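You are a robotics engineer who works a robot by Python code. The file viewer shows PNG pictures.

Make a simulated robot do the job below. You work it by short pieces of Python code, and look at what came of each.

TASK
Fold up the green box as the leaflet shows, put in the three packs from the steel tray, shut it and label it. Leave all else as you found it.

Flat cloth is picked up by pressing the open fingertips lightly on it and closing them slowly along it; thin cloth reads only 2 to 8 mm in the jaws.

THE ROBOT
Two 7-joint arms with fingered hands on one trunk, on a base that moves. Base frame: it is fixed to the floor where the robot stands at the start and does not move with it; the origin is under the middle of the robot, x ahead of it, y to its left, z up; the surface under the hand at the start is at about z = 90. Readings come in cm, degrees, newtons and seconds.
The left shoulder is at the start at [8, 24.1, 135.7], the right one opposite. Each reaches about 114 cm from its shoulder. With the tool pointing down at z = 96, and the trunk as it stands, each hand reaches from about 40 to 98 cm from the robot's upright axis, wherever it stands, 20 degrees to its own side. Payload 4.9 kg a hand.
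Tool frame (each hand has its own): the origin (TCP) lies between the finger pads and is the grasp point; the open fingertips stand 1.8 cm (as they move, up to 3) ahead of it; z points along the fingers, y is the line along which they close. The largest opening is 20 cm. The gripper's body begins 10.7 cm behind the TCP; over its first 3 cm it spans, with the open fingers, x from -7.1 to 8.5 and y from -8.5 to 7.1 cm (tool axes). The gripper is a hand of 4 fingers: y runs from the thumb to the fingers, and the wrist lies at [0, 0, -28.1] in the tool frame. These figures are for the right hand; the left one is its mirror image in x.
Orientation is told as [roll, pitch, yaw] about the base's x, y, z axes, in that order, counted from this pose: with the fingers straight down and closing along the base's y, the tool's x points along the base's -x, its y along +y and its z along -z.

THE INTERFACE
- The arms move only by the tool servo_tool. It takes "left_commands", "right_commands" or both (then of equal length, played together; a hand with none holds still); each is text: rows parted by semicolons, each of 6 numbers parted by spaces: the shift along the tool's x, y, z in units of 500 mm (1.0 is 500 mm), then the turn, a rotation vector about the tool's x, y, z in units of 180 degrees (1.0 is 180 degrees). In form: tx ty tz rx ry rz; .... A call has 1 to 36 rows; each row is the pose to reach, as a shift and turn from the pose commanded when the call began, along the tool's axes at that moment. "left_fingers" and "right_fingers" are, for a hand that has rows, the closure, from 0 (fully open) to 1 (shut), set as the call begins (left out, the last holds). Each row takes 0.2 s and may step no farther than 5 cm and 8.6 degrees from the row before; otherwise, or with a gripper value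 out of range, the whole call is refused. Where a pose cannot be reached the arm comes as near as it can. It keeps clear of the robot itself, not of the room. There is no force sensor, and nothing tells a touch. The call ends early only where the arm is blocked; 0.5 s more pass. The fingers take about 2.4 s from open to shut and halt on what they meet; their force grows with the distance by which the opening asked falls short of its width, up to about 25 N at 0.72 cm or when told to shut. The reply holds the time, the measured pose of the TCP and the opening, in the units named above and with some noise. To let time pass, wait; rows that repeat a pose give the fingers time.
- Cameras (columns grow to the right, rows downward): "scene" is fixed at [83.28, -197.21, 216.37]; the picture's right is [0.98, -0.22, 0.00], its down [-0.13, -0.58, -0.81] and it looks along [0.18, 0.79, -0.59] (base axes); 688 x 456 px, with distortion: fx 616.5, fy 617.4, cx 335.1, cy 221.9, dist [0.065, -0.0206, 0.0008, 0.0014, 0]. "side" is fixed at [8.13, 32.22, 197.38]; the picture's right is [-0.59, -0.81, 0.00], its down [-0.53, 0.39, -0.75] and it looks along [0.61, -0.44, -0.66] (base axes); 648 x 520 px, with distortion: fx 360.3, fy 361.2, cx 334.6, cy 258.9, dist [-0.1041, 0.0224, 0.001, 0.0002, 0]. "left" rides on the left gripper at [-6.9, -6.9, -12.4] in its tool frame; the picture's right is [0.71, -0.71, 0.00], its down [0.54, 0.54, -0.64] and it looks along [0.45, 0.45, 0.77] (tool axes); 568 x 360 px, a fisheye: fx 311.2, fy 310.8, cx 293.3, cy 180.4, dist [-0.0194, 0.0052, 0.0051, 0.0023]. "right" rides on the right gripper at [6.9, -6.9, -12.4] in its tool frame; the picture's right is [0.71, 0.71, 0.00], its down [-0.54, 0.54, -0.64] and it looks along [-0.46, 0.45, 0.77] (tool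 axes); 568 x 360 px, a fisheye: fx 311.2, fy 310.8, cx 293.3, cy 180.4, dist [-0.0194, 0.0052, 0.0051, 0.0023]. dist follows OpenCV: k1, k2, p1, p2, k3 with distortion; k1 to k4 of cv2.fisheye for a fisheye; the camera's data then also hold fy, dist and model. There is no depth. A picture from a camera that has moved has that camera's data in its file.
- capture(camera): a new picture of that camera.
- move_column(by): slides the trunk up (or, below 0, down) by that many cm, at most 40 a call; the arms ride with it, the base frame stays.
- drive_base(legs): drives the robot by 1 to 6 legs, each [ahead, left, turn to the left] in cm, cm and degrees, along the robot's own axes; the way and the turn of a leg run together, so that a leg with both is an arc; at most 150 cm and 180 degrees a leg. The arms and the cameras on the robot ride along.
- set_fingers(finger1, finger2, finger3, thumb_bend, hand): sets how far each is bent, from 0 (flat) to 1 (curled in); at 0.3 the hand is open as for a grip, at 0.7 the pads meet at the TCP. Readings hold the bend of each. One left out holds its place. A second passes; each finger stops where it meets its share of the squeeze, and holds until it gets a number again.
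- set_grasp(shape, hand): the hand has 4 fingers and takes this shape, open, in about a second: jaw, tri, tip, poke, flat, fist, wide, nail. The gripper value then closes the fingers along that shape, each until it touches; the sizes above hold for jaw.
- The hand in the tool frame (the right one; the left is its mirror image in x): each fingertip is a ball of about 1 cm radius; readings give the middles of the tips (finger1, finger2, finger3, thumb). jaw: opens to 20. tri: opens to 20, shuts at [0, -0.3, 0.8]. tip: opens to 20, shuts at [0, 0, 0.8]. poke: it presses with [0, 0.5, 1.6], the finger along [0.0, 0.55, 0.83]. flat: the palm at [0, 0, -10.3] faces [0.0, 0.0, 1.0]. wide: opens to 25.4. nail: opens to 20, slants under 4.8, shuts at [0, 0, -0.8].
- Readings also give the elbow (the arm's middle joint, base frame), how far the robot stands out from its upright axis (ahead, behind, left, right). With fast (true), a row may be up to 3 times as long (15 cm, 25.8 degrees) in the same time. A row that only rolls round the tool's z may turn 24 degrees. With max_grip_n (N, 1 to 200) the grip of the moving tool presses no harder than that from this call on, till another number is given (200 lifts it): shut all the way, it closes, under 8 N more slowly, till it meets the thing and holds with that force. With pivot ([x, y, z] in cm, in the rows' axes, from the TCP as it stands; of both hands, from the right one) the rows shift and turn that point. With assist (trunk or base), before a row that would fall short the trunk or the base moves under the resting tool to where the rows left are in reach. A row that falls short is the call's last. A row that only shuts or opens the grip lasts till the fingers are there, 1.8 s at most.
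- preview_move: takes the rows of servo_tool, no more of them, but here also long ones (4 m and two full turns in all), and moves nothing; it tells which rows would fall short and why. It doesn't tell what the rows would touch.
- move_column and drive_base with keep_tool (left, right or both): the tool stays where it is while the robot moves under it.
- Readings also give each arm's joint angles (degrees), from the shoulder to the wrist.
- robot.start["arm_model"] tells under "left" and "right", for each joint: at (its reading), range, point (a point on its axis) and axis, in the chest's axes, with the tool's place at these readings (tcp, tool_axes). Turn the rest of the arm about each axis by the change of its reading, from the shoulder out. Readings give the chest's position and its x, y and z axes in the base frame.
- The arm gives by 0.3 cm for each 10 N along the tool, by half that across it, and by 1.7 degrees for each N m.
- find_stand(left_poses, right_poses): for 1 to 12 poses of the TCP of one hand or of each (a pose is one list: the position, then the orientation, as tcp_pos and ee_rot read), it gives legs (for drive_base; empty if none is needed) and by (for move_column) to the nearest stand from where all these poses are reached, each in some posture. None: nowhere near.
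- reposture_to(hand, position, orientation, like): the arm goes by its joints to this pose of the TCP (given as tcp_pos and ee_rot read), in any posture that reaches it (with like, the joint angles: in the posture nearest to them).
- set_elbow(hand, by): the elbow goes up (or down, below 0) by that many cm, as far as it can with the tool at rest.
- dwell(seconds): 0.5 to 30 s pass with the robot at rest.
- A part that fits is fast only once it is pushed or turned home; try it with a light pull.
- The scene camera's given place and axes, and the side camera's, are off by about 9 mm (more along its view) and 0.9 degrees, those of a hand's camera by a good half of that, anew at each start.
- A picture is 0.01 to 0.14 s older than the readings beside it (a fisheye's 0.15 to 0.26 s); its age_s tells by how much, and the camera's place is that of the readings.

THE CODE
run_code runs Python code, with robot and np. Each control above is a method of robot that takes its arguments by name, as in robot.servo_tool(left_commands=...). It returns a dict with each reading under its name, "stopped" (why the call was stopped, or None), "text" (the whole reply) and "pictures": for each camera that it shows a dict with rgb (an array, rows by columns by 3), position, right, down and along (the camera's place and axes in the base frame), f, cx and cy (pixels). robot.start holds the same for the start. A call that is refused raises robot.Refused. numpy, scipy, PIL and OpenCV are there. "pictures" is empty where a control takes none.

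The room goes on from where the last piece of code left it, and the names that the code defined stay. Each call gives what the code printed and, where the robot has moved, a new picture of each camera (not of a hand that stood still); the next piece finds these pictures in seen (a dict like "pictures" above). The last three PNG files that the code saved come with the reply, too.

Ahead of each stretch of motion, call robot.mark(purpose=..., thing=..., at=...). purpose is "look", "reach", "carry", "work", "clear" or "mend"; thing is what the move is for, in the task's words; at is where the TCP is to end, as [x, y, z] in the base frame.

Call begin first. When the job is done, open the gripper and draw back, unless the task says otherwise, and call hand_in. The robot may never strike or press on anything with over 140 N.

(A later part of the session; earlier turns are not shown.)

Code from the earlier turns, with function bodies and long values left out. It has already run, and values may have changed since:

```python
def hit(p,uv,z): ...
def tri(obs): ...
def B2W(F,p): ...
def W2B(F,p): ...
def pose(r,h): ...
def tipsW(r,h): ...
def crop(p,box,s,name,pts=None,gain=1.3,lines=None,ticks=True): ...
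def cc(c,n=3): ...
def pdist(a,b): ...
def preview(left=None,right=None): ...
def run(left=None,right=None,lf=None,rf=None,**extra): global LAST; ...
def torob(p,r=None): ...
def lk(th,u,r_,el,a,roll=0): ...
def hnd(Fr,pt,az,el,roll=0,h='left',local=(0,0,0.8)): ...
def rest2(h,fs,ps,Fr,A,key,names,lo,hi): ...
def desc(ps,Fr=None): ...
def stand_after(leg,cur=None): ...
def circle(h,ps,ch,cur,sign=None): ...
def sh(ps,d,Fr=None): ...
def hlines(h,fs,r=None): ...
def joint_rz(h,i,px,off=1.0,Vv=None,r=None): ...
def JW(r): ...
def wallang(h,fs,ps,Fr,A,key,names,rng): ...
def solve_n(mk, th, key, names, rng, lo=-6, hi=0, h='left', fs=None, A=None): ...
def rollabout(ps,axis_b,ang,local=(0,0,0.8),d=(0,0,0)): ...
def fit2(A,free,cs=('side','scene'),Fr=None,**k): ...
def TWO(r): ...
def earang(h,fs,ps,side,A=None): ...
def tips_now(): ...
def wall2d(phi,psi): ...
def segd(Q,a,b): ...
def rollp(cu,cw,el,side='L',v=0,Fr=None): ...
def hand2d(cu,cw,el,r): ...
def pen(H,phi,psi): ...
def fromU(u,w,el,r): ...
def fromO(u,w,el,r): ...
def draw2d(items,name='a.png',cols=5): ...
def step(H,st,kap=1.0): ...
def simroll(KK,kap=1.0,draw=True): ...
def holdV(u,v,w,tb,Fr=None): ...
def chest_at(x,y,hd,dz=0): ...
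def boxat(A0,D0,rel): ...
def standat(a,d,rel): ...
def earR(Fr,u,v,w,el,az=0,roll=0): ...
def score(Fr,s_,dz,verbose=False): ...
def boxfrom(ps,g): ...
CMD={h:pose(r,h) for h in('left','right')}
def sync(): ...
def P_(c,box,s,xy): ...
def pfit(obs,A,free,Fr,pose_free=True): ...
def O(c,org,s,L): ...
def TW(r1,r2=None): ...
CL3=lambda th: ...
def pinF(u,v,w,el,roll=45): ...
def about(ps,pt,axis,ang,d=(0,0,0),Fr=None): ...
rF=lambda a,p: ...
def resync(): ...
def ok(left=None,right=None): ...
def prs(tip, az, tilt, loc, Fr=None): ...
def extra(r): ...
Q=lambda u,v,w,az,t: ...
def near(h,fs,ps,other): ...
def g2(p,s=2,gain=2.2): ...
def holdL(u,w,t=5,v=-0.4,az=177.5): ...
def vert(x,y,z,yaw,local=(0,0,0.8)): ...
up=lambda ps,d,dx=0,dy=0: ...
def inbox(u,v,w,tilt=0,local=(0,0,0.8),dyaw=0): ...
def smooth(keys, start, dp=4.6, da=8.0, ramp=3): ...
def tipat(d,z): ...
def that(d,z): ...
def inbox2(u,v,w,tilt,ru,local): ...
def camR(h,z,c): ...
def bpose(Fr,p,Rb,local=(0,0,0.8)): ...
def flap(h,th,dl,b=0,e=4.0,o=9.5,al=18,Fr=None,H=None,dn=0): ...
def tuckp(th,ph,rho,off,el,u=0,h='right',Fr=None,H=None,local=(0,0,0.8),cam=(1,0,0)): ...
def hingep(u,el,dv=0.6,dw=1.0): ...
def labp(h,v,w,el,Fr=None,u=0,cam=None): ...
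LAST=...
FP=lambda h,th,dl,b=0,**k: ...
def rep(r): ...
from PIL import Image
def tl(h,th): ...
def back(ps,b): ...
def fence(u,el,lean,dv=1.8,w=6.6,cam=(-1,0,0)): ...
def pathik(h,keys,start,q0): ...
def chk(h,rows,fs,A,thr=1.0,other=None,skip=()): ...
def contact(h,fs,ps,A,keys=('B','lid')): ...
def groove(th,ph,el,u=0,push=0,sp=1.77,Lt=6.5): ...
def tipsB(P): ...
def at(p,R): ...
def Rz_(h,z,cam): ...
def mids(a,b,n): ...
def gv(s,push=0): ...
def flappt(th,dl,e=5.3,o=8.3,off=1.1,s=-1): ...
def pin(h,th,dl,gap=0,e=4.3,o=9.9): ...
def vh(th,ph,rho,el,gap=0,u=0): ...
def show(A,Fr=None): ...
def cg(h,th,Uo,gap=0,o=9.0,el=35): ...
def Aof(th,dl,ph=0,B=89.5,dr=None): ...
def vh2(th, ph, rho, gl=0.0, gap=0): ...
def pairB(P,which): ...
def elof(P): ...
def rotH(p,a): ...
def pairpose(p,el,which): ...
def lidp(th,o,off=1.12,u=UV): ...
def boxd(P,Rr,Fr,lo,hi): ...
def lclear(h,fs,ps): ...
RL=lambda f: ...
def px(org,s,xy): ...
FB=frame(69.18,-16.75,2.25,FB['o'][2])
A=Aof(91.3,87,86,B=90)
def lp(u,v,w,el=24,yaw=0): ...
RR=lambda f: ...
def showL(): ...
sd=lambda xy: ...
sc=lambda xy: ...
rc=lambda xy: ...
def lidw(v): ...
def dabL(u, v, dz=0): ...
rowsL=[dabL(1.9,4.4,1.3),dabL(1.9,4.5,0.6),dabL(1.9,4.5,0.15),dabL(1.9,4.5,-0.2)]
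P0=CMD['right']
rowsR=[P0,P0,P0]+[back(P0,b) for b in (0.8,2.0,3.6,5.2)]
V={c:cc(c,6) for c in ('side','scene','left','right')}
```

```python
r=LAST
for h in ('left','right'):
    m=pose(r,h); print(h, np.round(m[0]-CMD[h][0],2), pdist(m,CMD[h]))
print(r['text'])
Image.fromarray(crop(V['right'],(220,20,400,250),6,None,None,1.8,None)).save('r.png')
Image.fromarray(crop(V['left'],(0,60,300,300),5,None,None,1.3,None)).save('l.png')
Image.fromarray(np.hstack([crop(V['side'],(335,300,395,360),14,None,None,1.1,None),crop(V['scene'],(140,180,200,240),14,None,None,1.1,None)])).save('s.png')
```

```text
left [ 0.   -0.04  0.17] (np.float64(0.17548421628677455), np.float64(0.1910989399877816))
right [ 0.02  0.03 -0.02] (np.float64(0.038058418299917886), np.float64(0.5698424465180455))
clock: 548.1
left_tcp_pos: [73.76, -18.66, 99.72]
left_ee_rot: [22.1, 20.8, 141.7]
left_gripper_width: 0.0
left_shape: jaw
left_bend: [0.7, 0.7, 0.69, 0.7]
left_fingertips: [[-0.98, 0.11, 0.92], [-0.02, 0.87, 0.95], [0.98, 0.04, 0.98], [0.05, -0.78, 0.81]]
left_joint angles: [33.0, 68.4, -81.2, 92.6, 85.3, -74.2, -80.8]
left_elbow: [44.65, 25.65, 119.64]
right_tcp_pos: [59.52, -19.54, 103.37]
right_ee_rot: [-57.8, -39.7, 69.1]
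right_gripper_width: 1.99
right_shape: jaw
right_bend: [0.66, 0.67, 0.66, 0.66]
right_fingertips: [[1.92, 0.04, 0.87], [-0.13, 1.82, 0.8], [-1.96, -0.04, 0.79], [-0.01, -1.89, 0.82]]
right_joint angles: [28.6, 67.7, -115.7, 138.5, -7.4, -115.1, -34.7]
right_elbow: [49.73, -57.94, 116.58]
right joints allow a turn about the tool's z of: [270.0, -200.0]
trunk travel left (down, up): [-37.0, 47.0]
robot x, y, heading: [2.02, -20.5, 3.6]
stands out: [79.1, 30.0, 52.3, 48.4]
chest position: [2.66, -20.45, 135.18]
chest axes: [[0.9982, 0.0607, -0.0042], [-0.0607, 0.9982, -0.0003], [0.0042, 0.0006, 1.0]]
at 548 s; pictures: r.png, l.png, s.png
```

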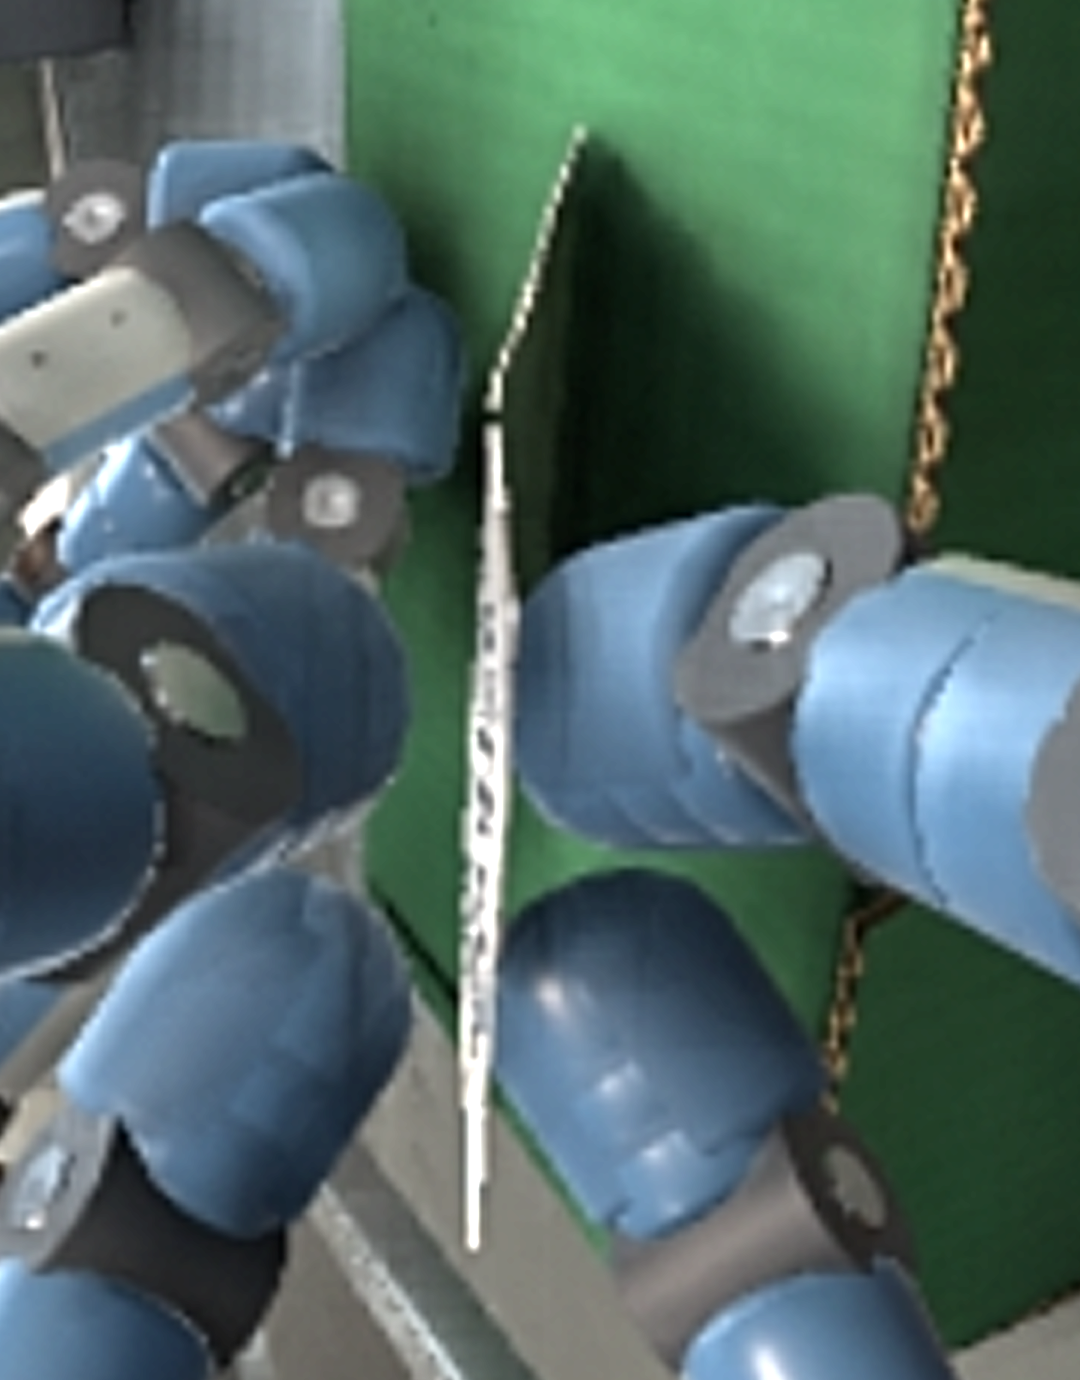

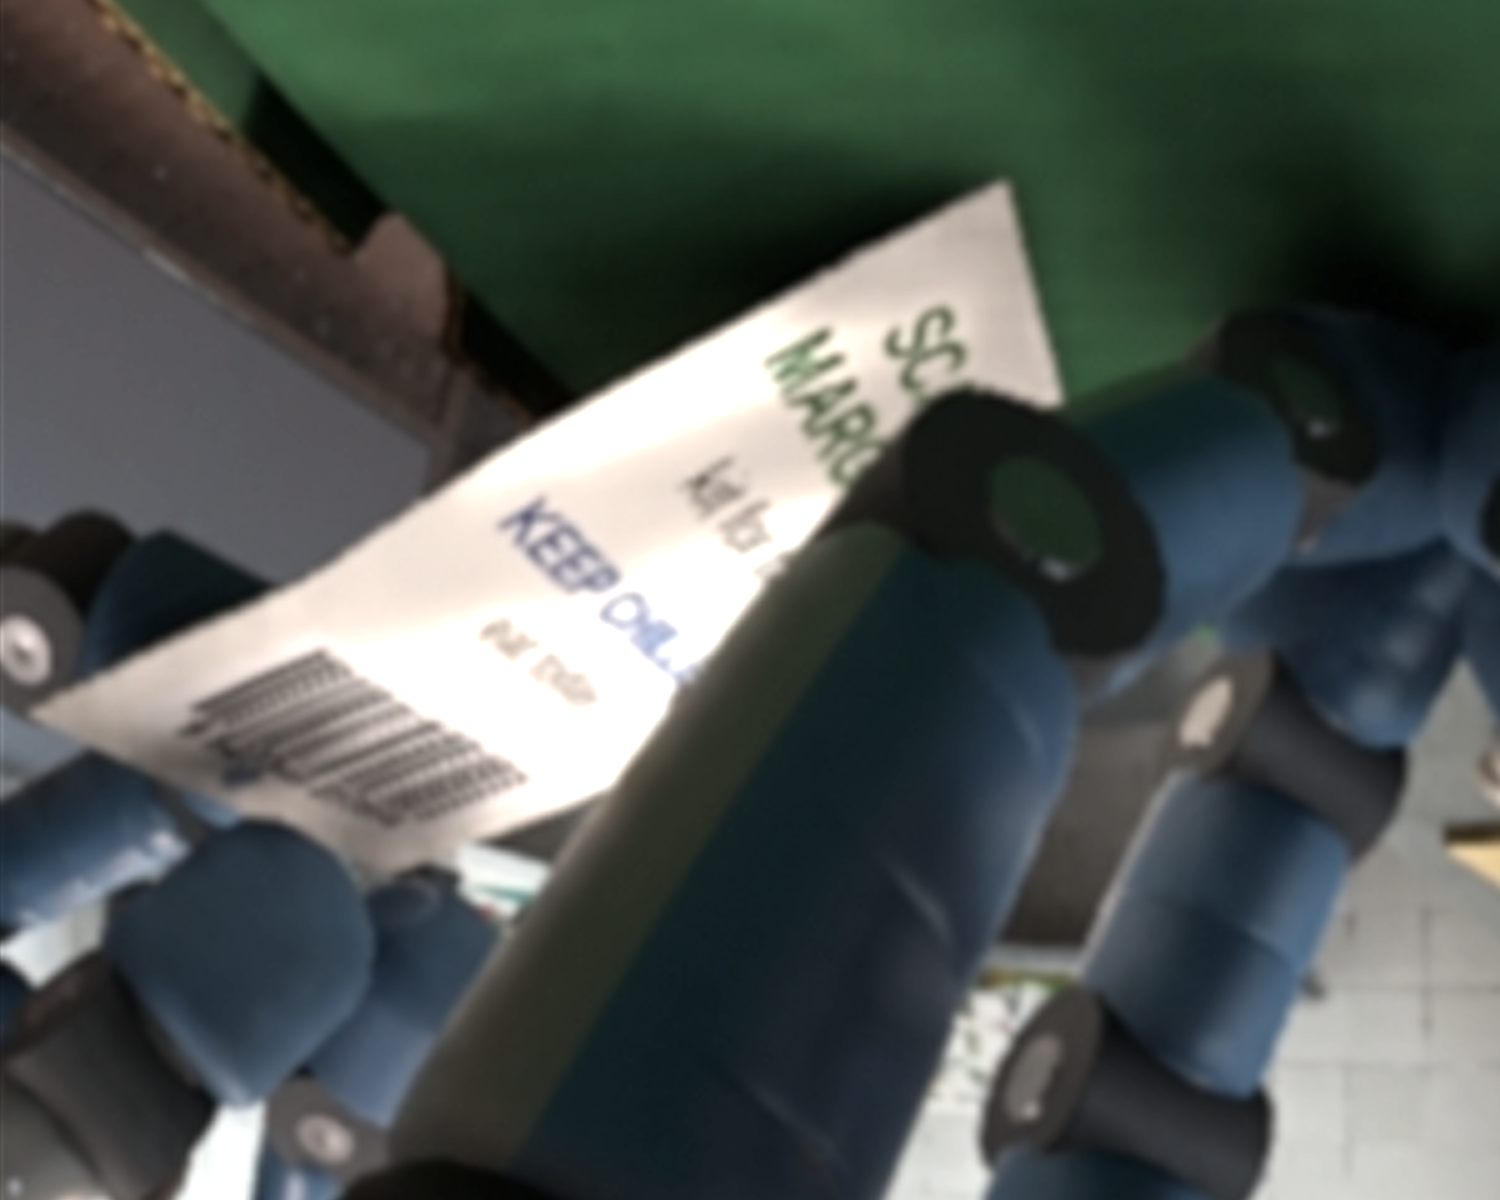

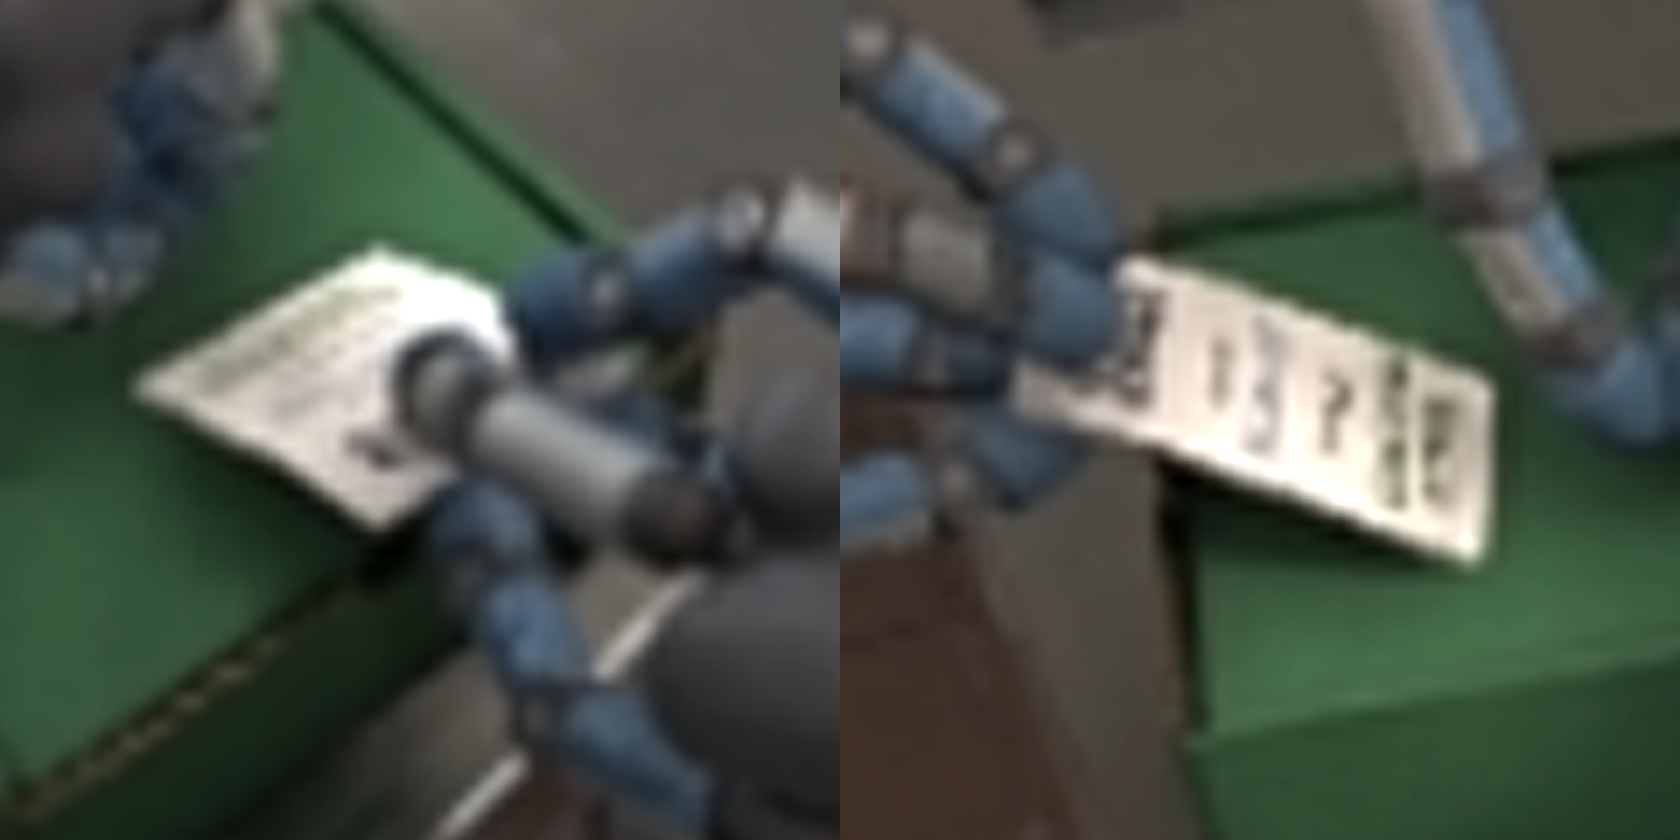

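```python
def T3(name,obs):
    X,res=tri(obs); print(name,np.round(W2B(FB,X),2),res); return W2B(FB,X)
oR,oL,oS,oC=(220,20),(0,60),(335,300),(140,180)
FLc=T3('far-left',[(V['right'],px(oR,6,(582,128))),(V['left'],px(oL,5,(1006,180))),(V['side'],px(oS,14,(130,390)))])
FRc=T3('far-right',[(V['side'],px(oS,14,(380,243))),(V['scene'],px(oC,14,(1478-840,565)))])
NLc=T3('near-left',[(V['left'],px(oL,5,(32,714))),(V['side'],px(oS,14,(378,535))),(V['scene'],px(oC,14,(1125-840,255)))])
NRc=T3('near-right',[(V['right'],px(oR,6,(473,1250))),(V['scene'],px(oC,14,(1015-840,405)))])
print('R tips',np.round(W2B(FB,tipsW(LAST,'right')),2))
print('L tips',np.round(W2B(FB,tipsW(LAST,'left')),2))
# where the left edge kinked in the earlier press picture (same left-hand pose to 2 mm)
for nm,xy in (('far',(715,258)),('kink',(495,252)),('kink2',(460,258))):
    print(nm,np.round(W2B(FB,hit(V['left'],px((60,0),2.8,xy)+[0,2.5],97.75)[0]),2))
Q=np.array([FLc,FRc,NRc,NLc,FLc]); QW=[B2W(FB,Q)]
ims=[crop(V['side'],(305,280,395,370),9,None,None,1.3,QW),crop(V['scene'],(145,160,235,250),9,None,None,1.3,QW)]
Image.fromarray(np.hstack(ims)).save('a.png')
ims=[crop(V['left'],(0,0,300,260),2.8,None,None,1.5,QW),crop(V['right'],(180,0,460,260),2.8,None,None,1.8,QW)]
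Image.fromarray(np.hstack(ims)).save('h.png')
```

```text
far-left [2.39 1.27 4.64] [array([13.6, 35.5]), array([34. ,  5.9]), array([ 6.3, -3.3])]
far-right [ 6.31 -0.46  7.19] [array([0.2, 0.1]), array([ 0.1, -0.1])]
near-left [-2.36 -8.62 12.01] [array([10.1, -8.1]), array([-2.3, -1.8]), array([-3.7, -0.1])]
near-right [  0.91 -10.74  12.07] [array([ 21.4, -25.1]), array([-2.2, -4.6])]
R tips [[ 3.76 -9.56 11.46]
 [ 1.05 -9.5  11.64]
 [ 1.07 -8.44 14.02]
 [ 3.75 -8.49 13.97]]
L tips [[2.02 3.73 8.31]
 [3.09 3.88 8.9 ]
 [3.2  5.17 8.93]
 [2.04 5.09 8.46]]
far [-2.39  5.48  7.45]
kink [-2.52  2.29  7.45]
kink2 [-2.39  1.74  7.45]
at 548 s; pictures: a.png, h.png
```

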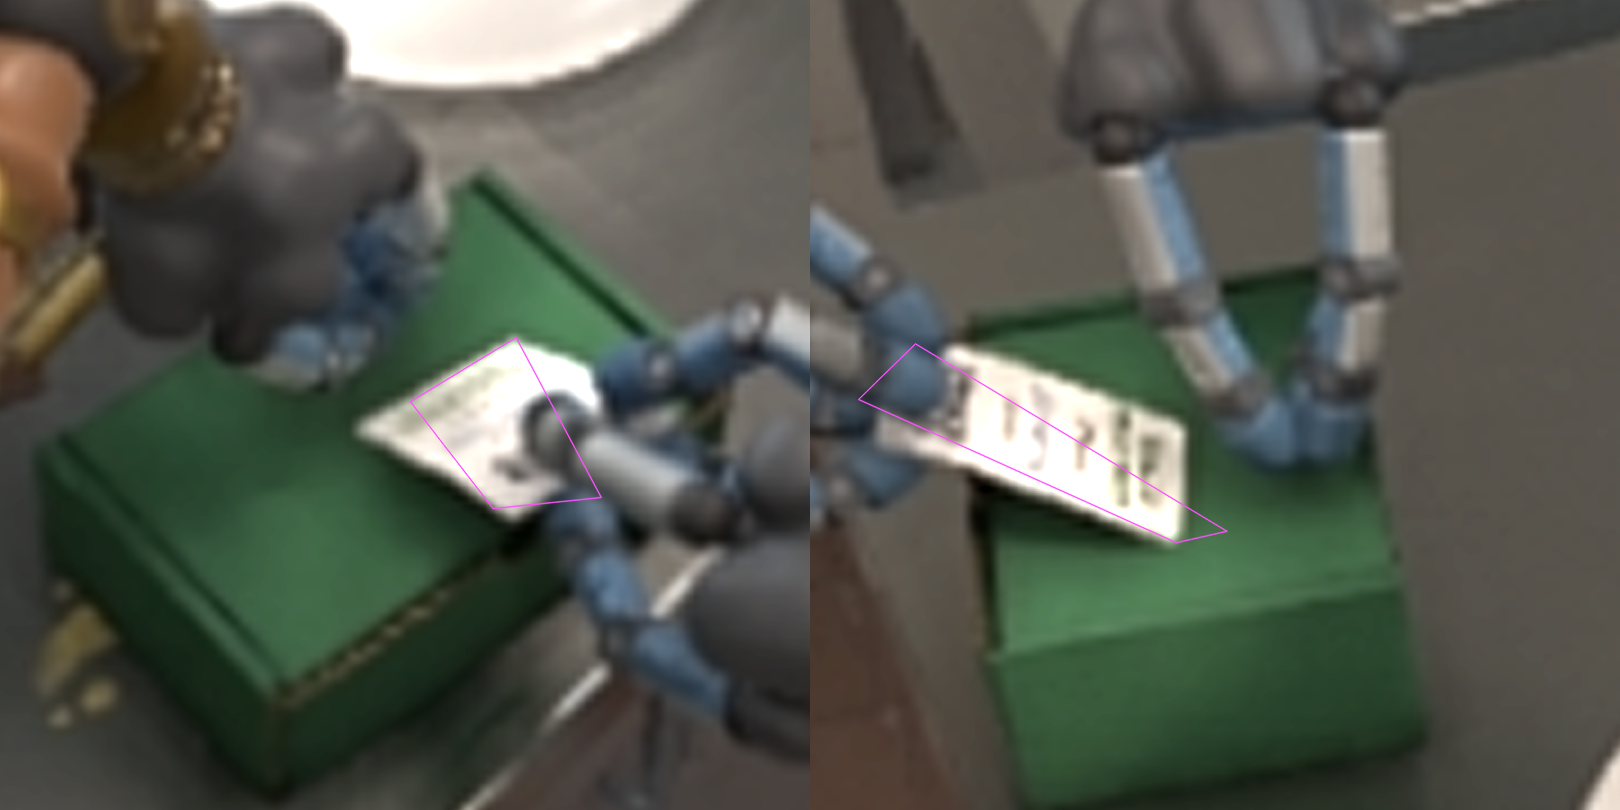

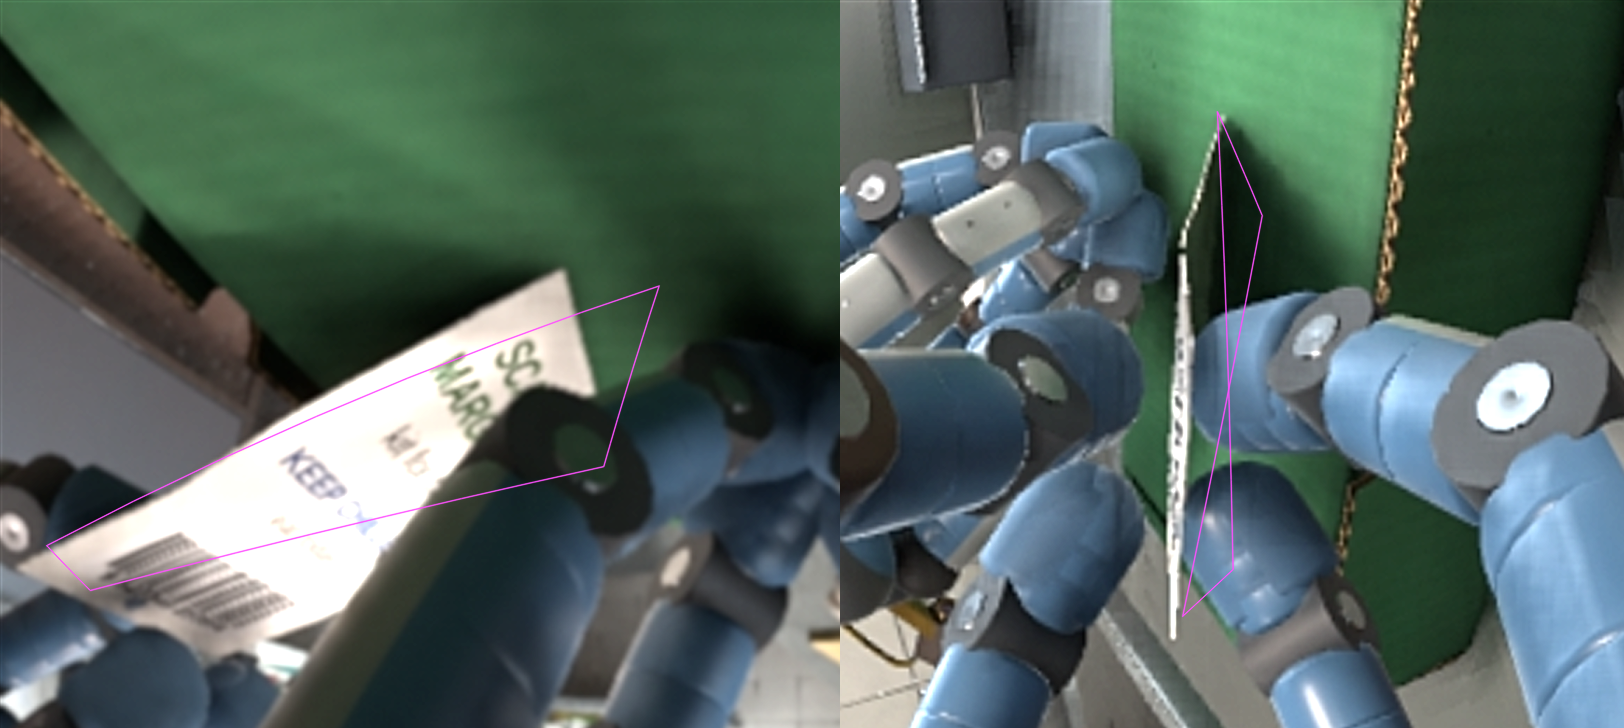

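```python
FLc=T3('far-left',[(V['left'],px(oL,5,(1006,180))),(V['side'],px(oS,14,(130,390))),(V['scene'],px(oC,14,(1492-840,380)))])
FRc=T3('far-right',[(V['right'],px(oR,6,(582,128))),(V['side'],px(oS,14,(380,243))),(V['scene'],px(oC,14,(1478-840,565)))])
NLc=T3('near-left',[(V['right'],px(oR,6,(473,1250))),(V['left'],px(oL,5,(32,714))),(V['side'],px(oS,14,(378,535)))])
NRc=T3('near-right',[(V['left'],px(oL,5,(400,880))),(V['scene'],px(oC,14,(1015-840,405)))])
Q=np.array([FLc,FRc,NRc,NLc,FLc]); QW=[B2W(FB,Q)]
print(np.linalg.norm(np.diff(Q,axis=0),axis=1))
ims=[crop(V['side'],(305,280,395,370),9,None,None,1.3,QW),crop(V['scene'],(145,160,235,250),9,None,None,1.3,QW)]
Image.fromarray(np.hstack(ims)).save('a.png')
ims=[crop(V['left'],(0,0,300,260),2.8,None,None,1.5,QW),crop(V['right'],(180,0,460,260),2.8,None,None,1.8,QW)]
Image.fromarray(np.hstack(ims)).save('h.png')
```

```text
far-left [-1.51  0.34  6.96] [array([-2.6,  1.8]), array([-0.4, -0.2]), array([-0. ,  0.4])]
far-right [ 6.24 -0.49  7.12] [array([-1.3, -0.8]), array([0.1, 0.4]), array([ 0., -0.])]
near-left [-2.26 -9.52 12.41] [array([3.8, 2.4]), array([-0.4, -0.3]), array([-0.1, -0.9])]
near-right [ 5.19 -9.94 12.8 ] [array([-1.5,  1.1]), array([0.3, 0.3])]
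[ 7.8  11.08  7.46 11.29]
at 548 s; pictures: a.png, h.png
```

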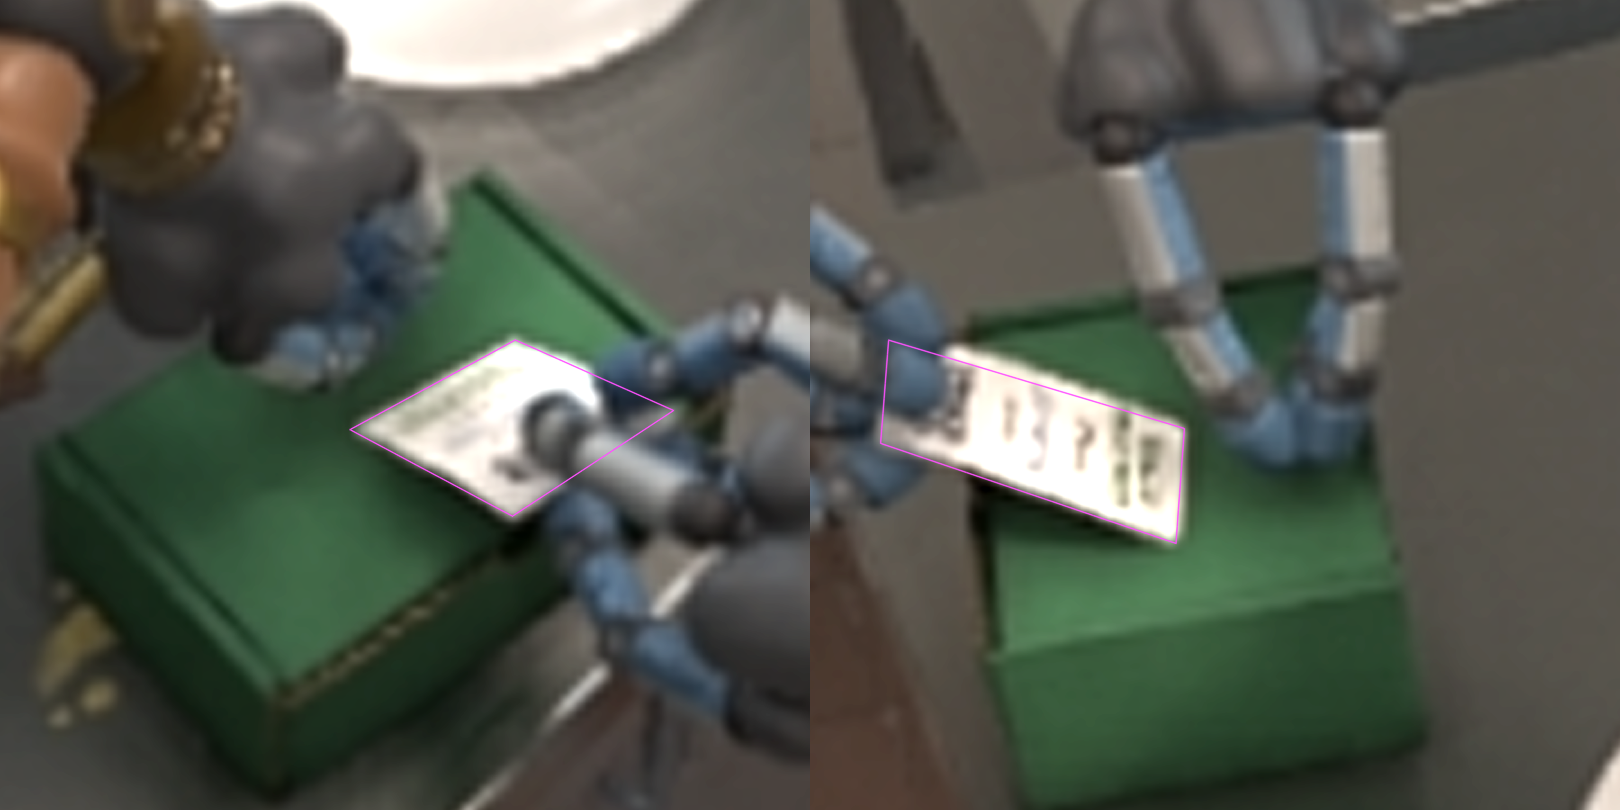

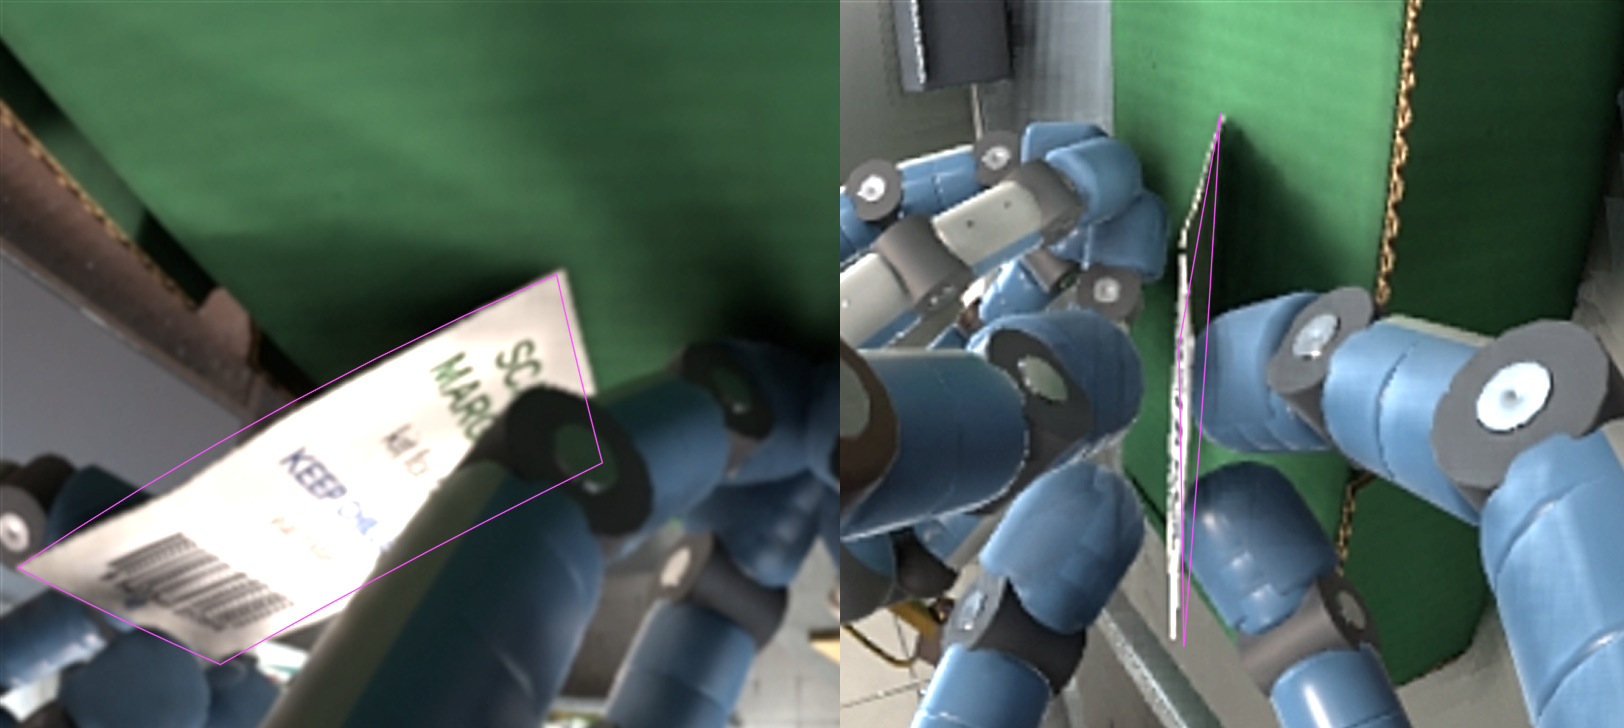

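```python
rowsL=[dabL(1.9,4.5,0.6),dabL(1.9,4.5,1.7),dabL(1.9,4.5,2.4)]
rowsR=[CMD['right']]*3
if ok(left=rowsL,right=rowsR):
    robot.mark(purpose='mend',thing='label',at=[round(float(x),1) for x in CMD['right'][0]])
    t0=robot.capture(camera='side').get('clock')
    r=run(left=rowsL,right=rowsR,rf=1.0); rep(r); print(t0,r['clock'])
V={c:cc(c,6) for c in ('side','scene','left','right')}
ims=[crop(V['side'],(305,280,395,370),9,None,None,1.3,QW),crop(V['scene'],(145,160,235,250),9,None,None,1.3,QW)]
Image.fromarray(np.hstack(ims)).save('a.png')
ims=[crop(V['left'],(0,0,300,260),2.8,None,None,1.5,QW),crop(V['right'],(180,0,460,260),2.8,None,None,1.8,QW)]
Image.fromarray(np.hstack(ims)).save('h.png')
q=robot.capture(camera='side'); print(q.get('clock'),q.get('right_fingertips'))
```

```text
left err [-0.01 -0.04 -0.1 ] 0.2 pos [ 73.75 -18.66 102.05] j [32.9, 70.2, -80.4, 93.4, 86.8, -75.1, -79.5]
right err [0.06 0.08 0.01] 0.5 pos [ 59.56 -19.49 103.4 ] j [28.5, 67.6, -115.7, 138.4, -7.4, -115.3, -34.7]
left [[-1.02, 0.02, 0.89], [-0.02, 0.87, 0.95], [0.98, 0.04, 0.98], [0.05, -0.78, 0.81]] 0.0 [[1.9, 3.8, 10.6], [3.1, 3.9, 11.2], [3.2, 5.2, 11.3], [2.0, 5.1, 10.8]]
right [[1.25, 0.0, 0.75], [-0.02, 1.02, 0.82], [-1.12, 0.01, 0.78], [0.05, -1.04, 0.81]] 0.44 [[3.3, -9.4, 12.0], [1.6, -9.2, 12.1], [1.6, -8.7, 13.5], [3.1, -8.7, 13.4]]
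None 549.3
None None
at 549 s; pictures: scene, right, left, side, a.png, h.png
```

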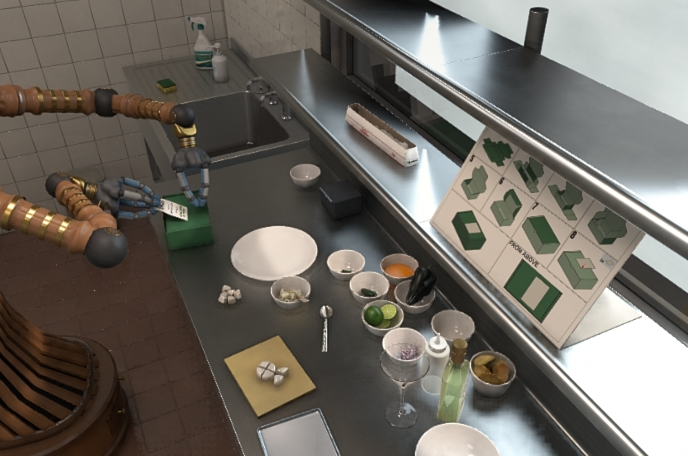

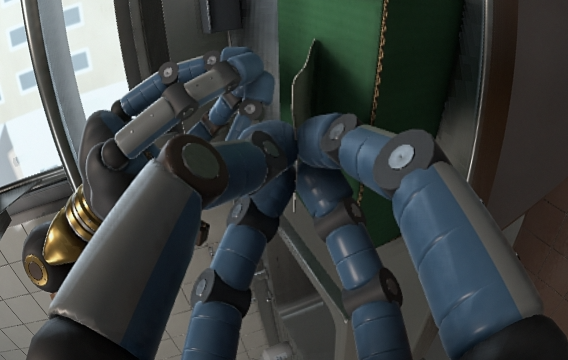

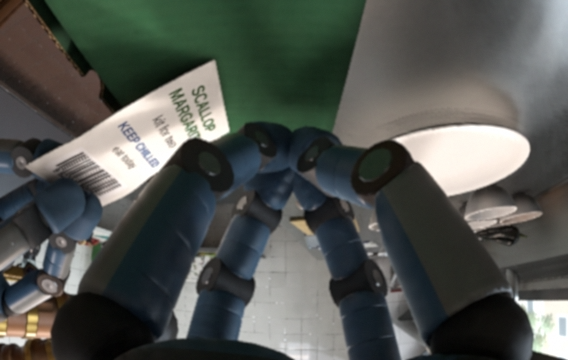

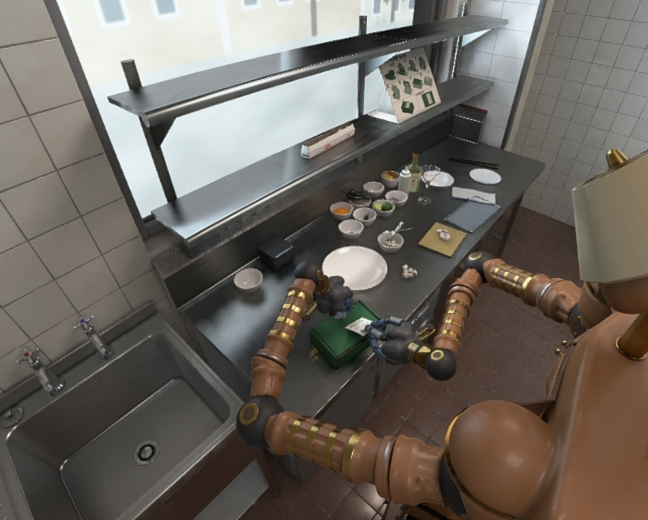

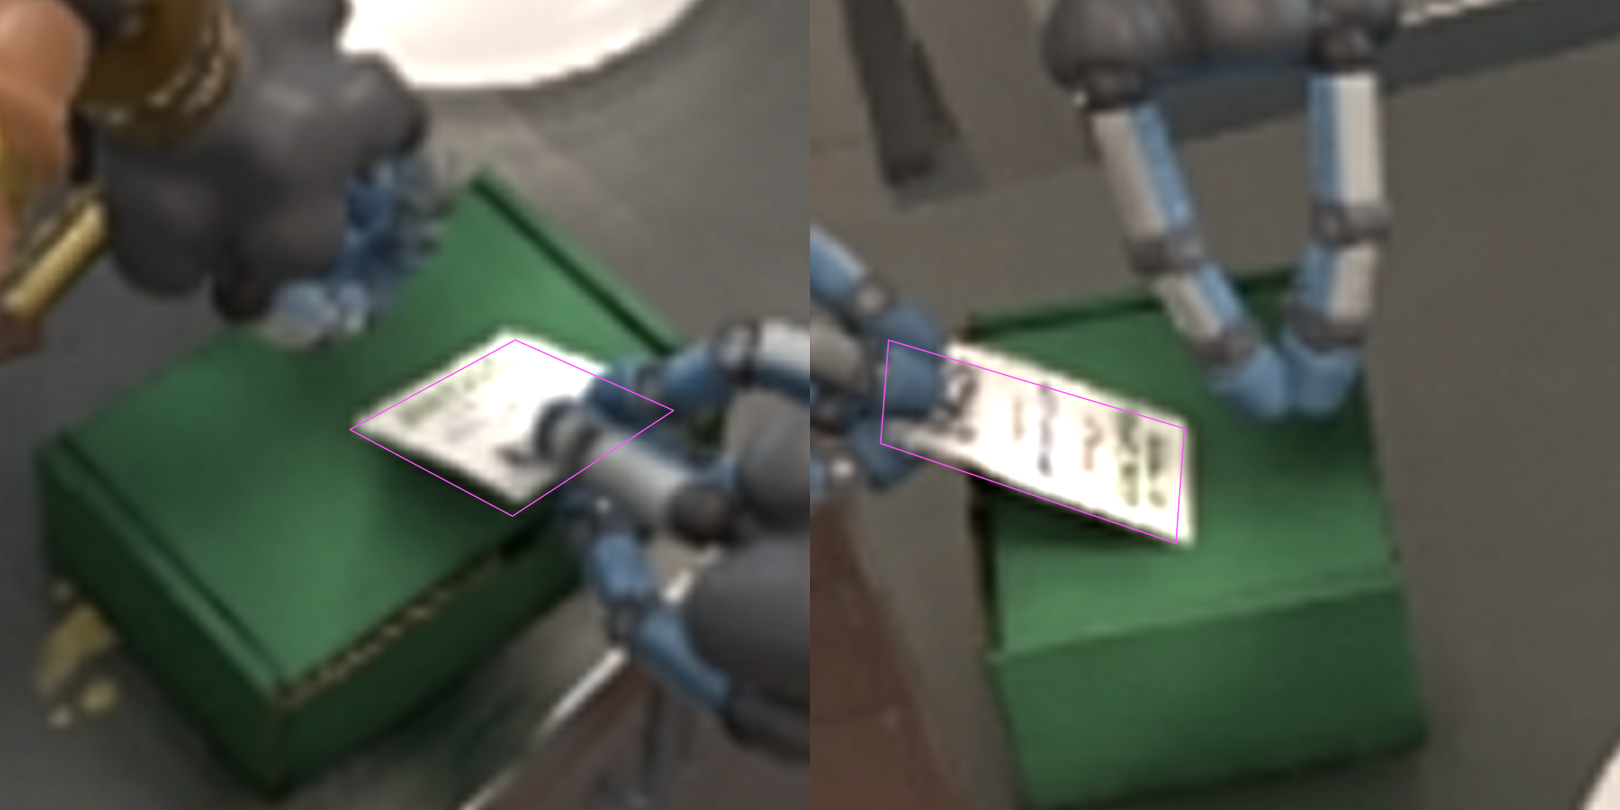

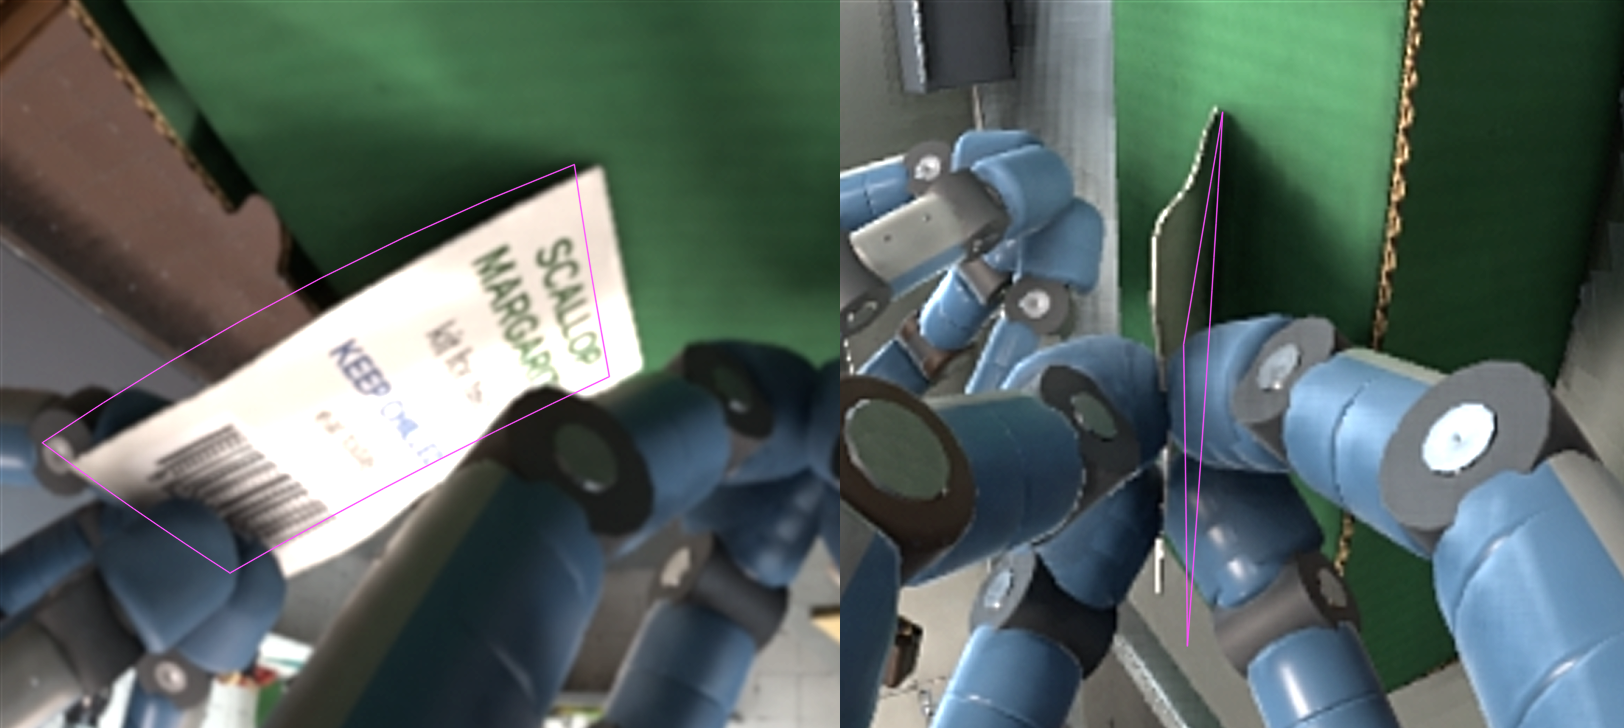

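```python
Image.fromarray(crop(V['right'],(220,20,400,250),6,None,None,1.8,None)).save('r.png')
Image.fromarray(crop(V['left'],(0,30,300,270),5,None,None,1.2,None)).save('l.png')
Image.fromarray(np.hstack([crop(V['side'],(335,300,395,360),14,None,None,1.1,None),crop(V['scene'],(140,180,200,240),14,None,None,1.1,None)])).save('s.png')
```

```text
at 549 s; pictures: r.png, l.png, s.png
```

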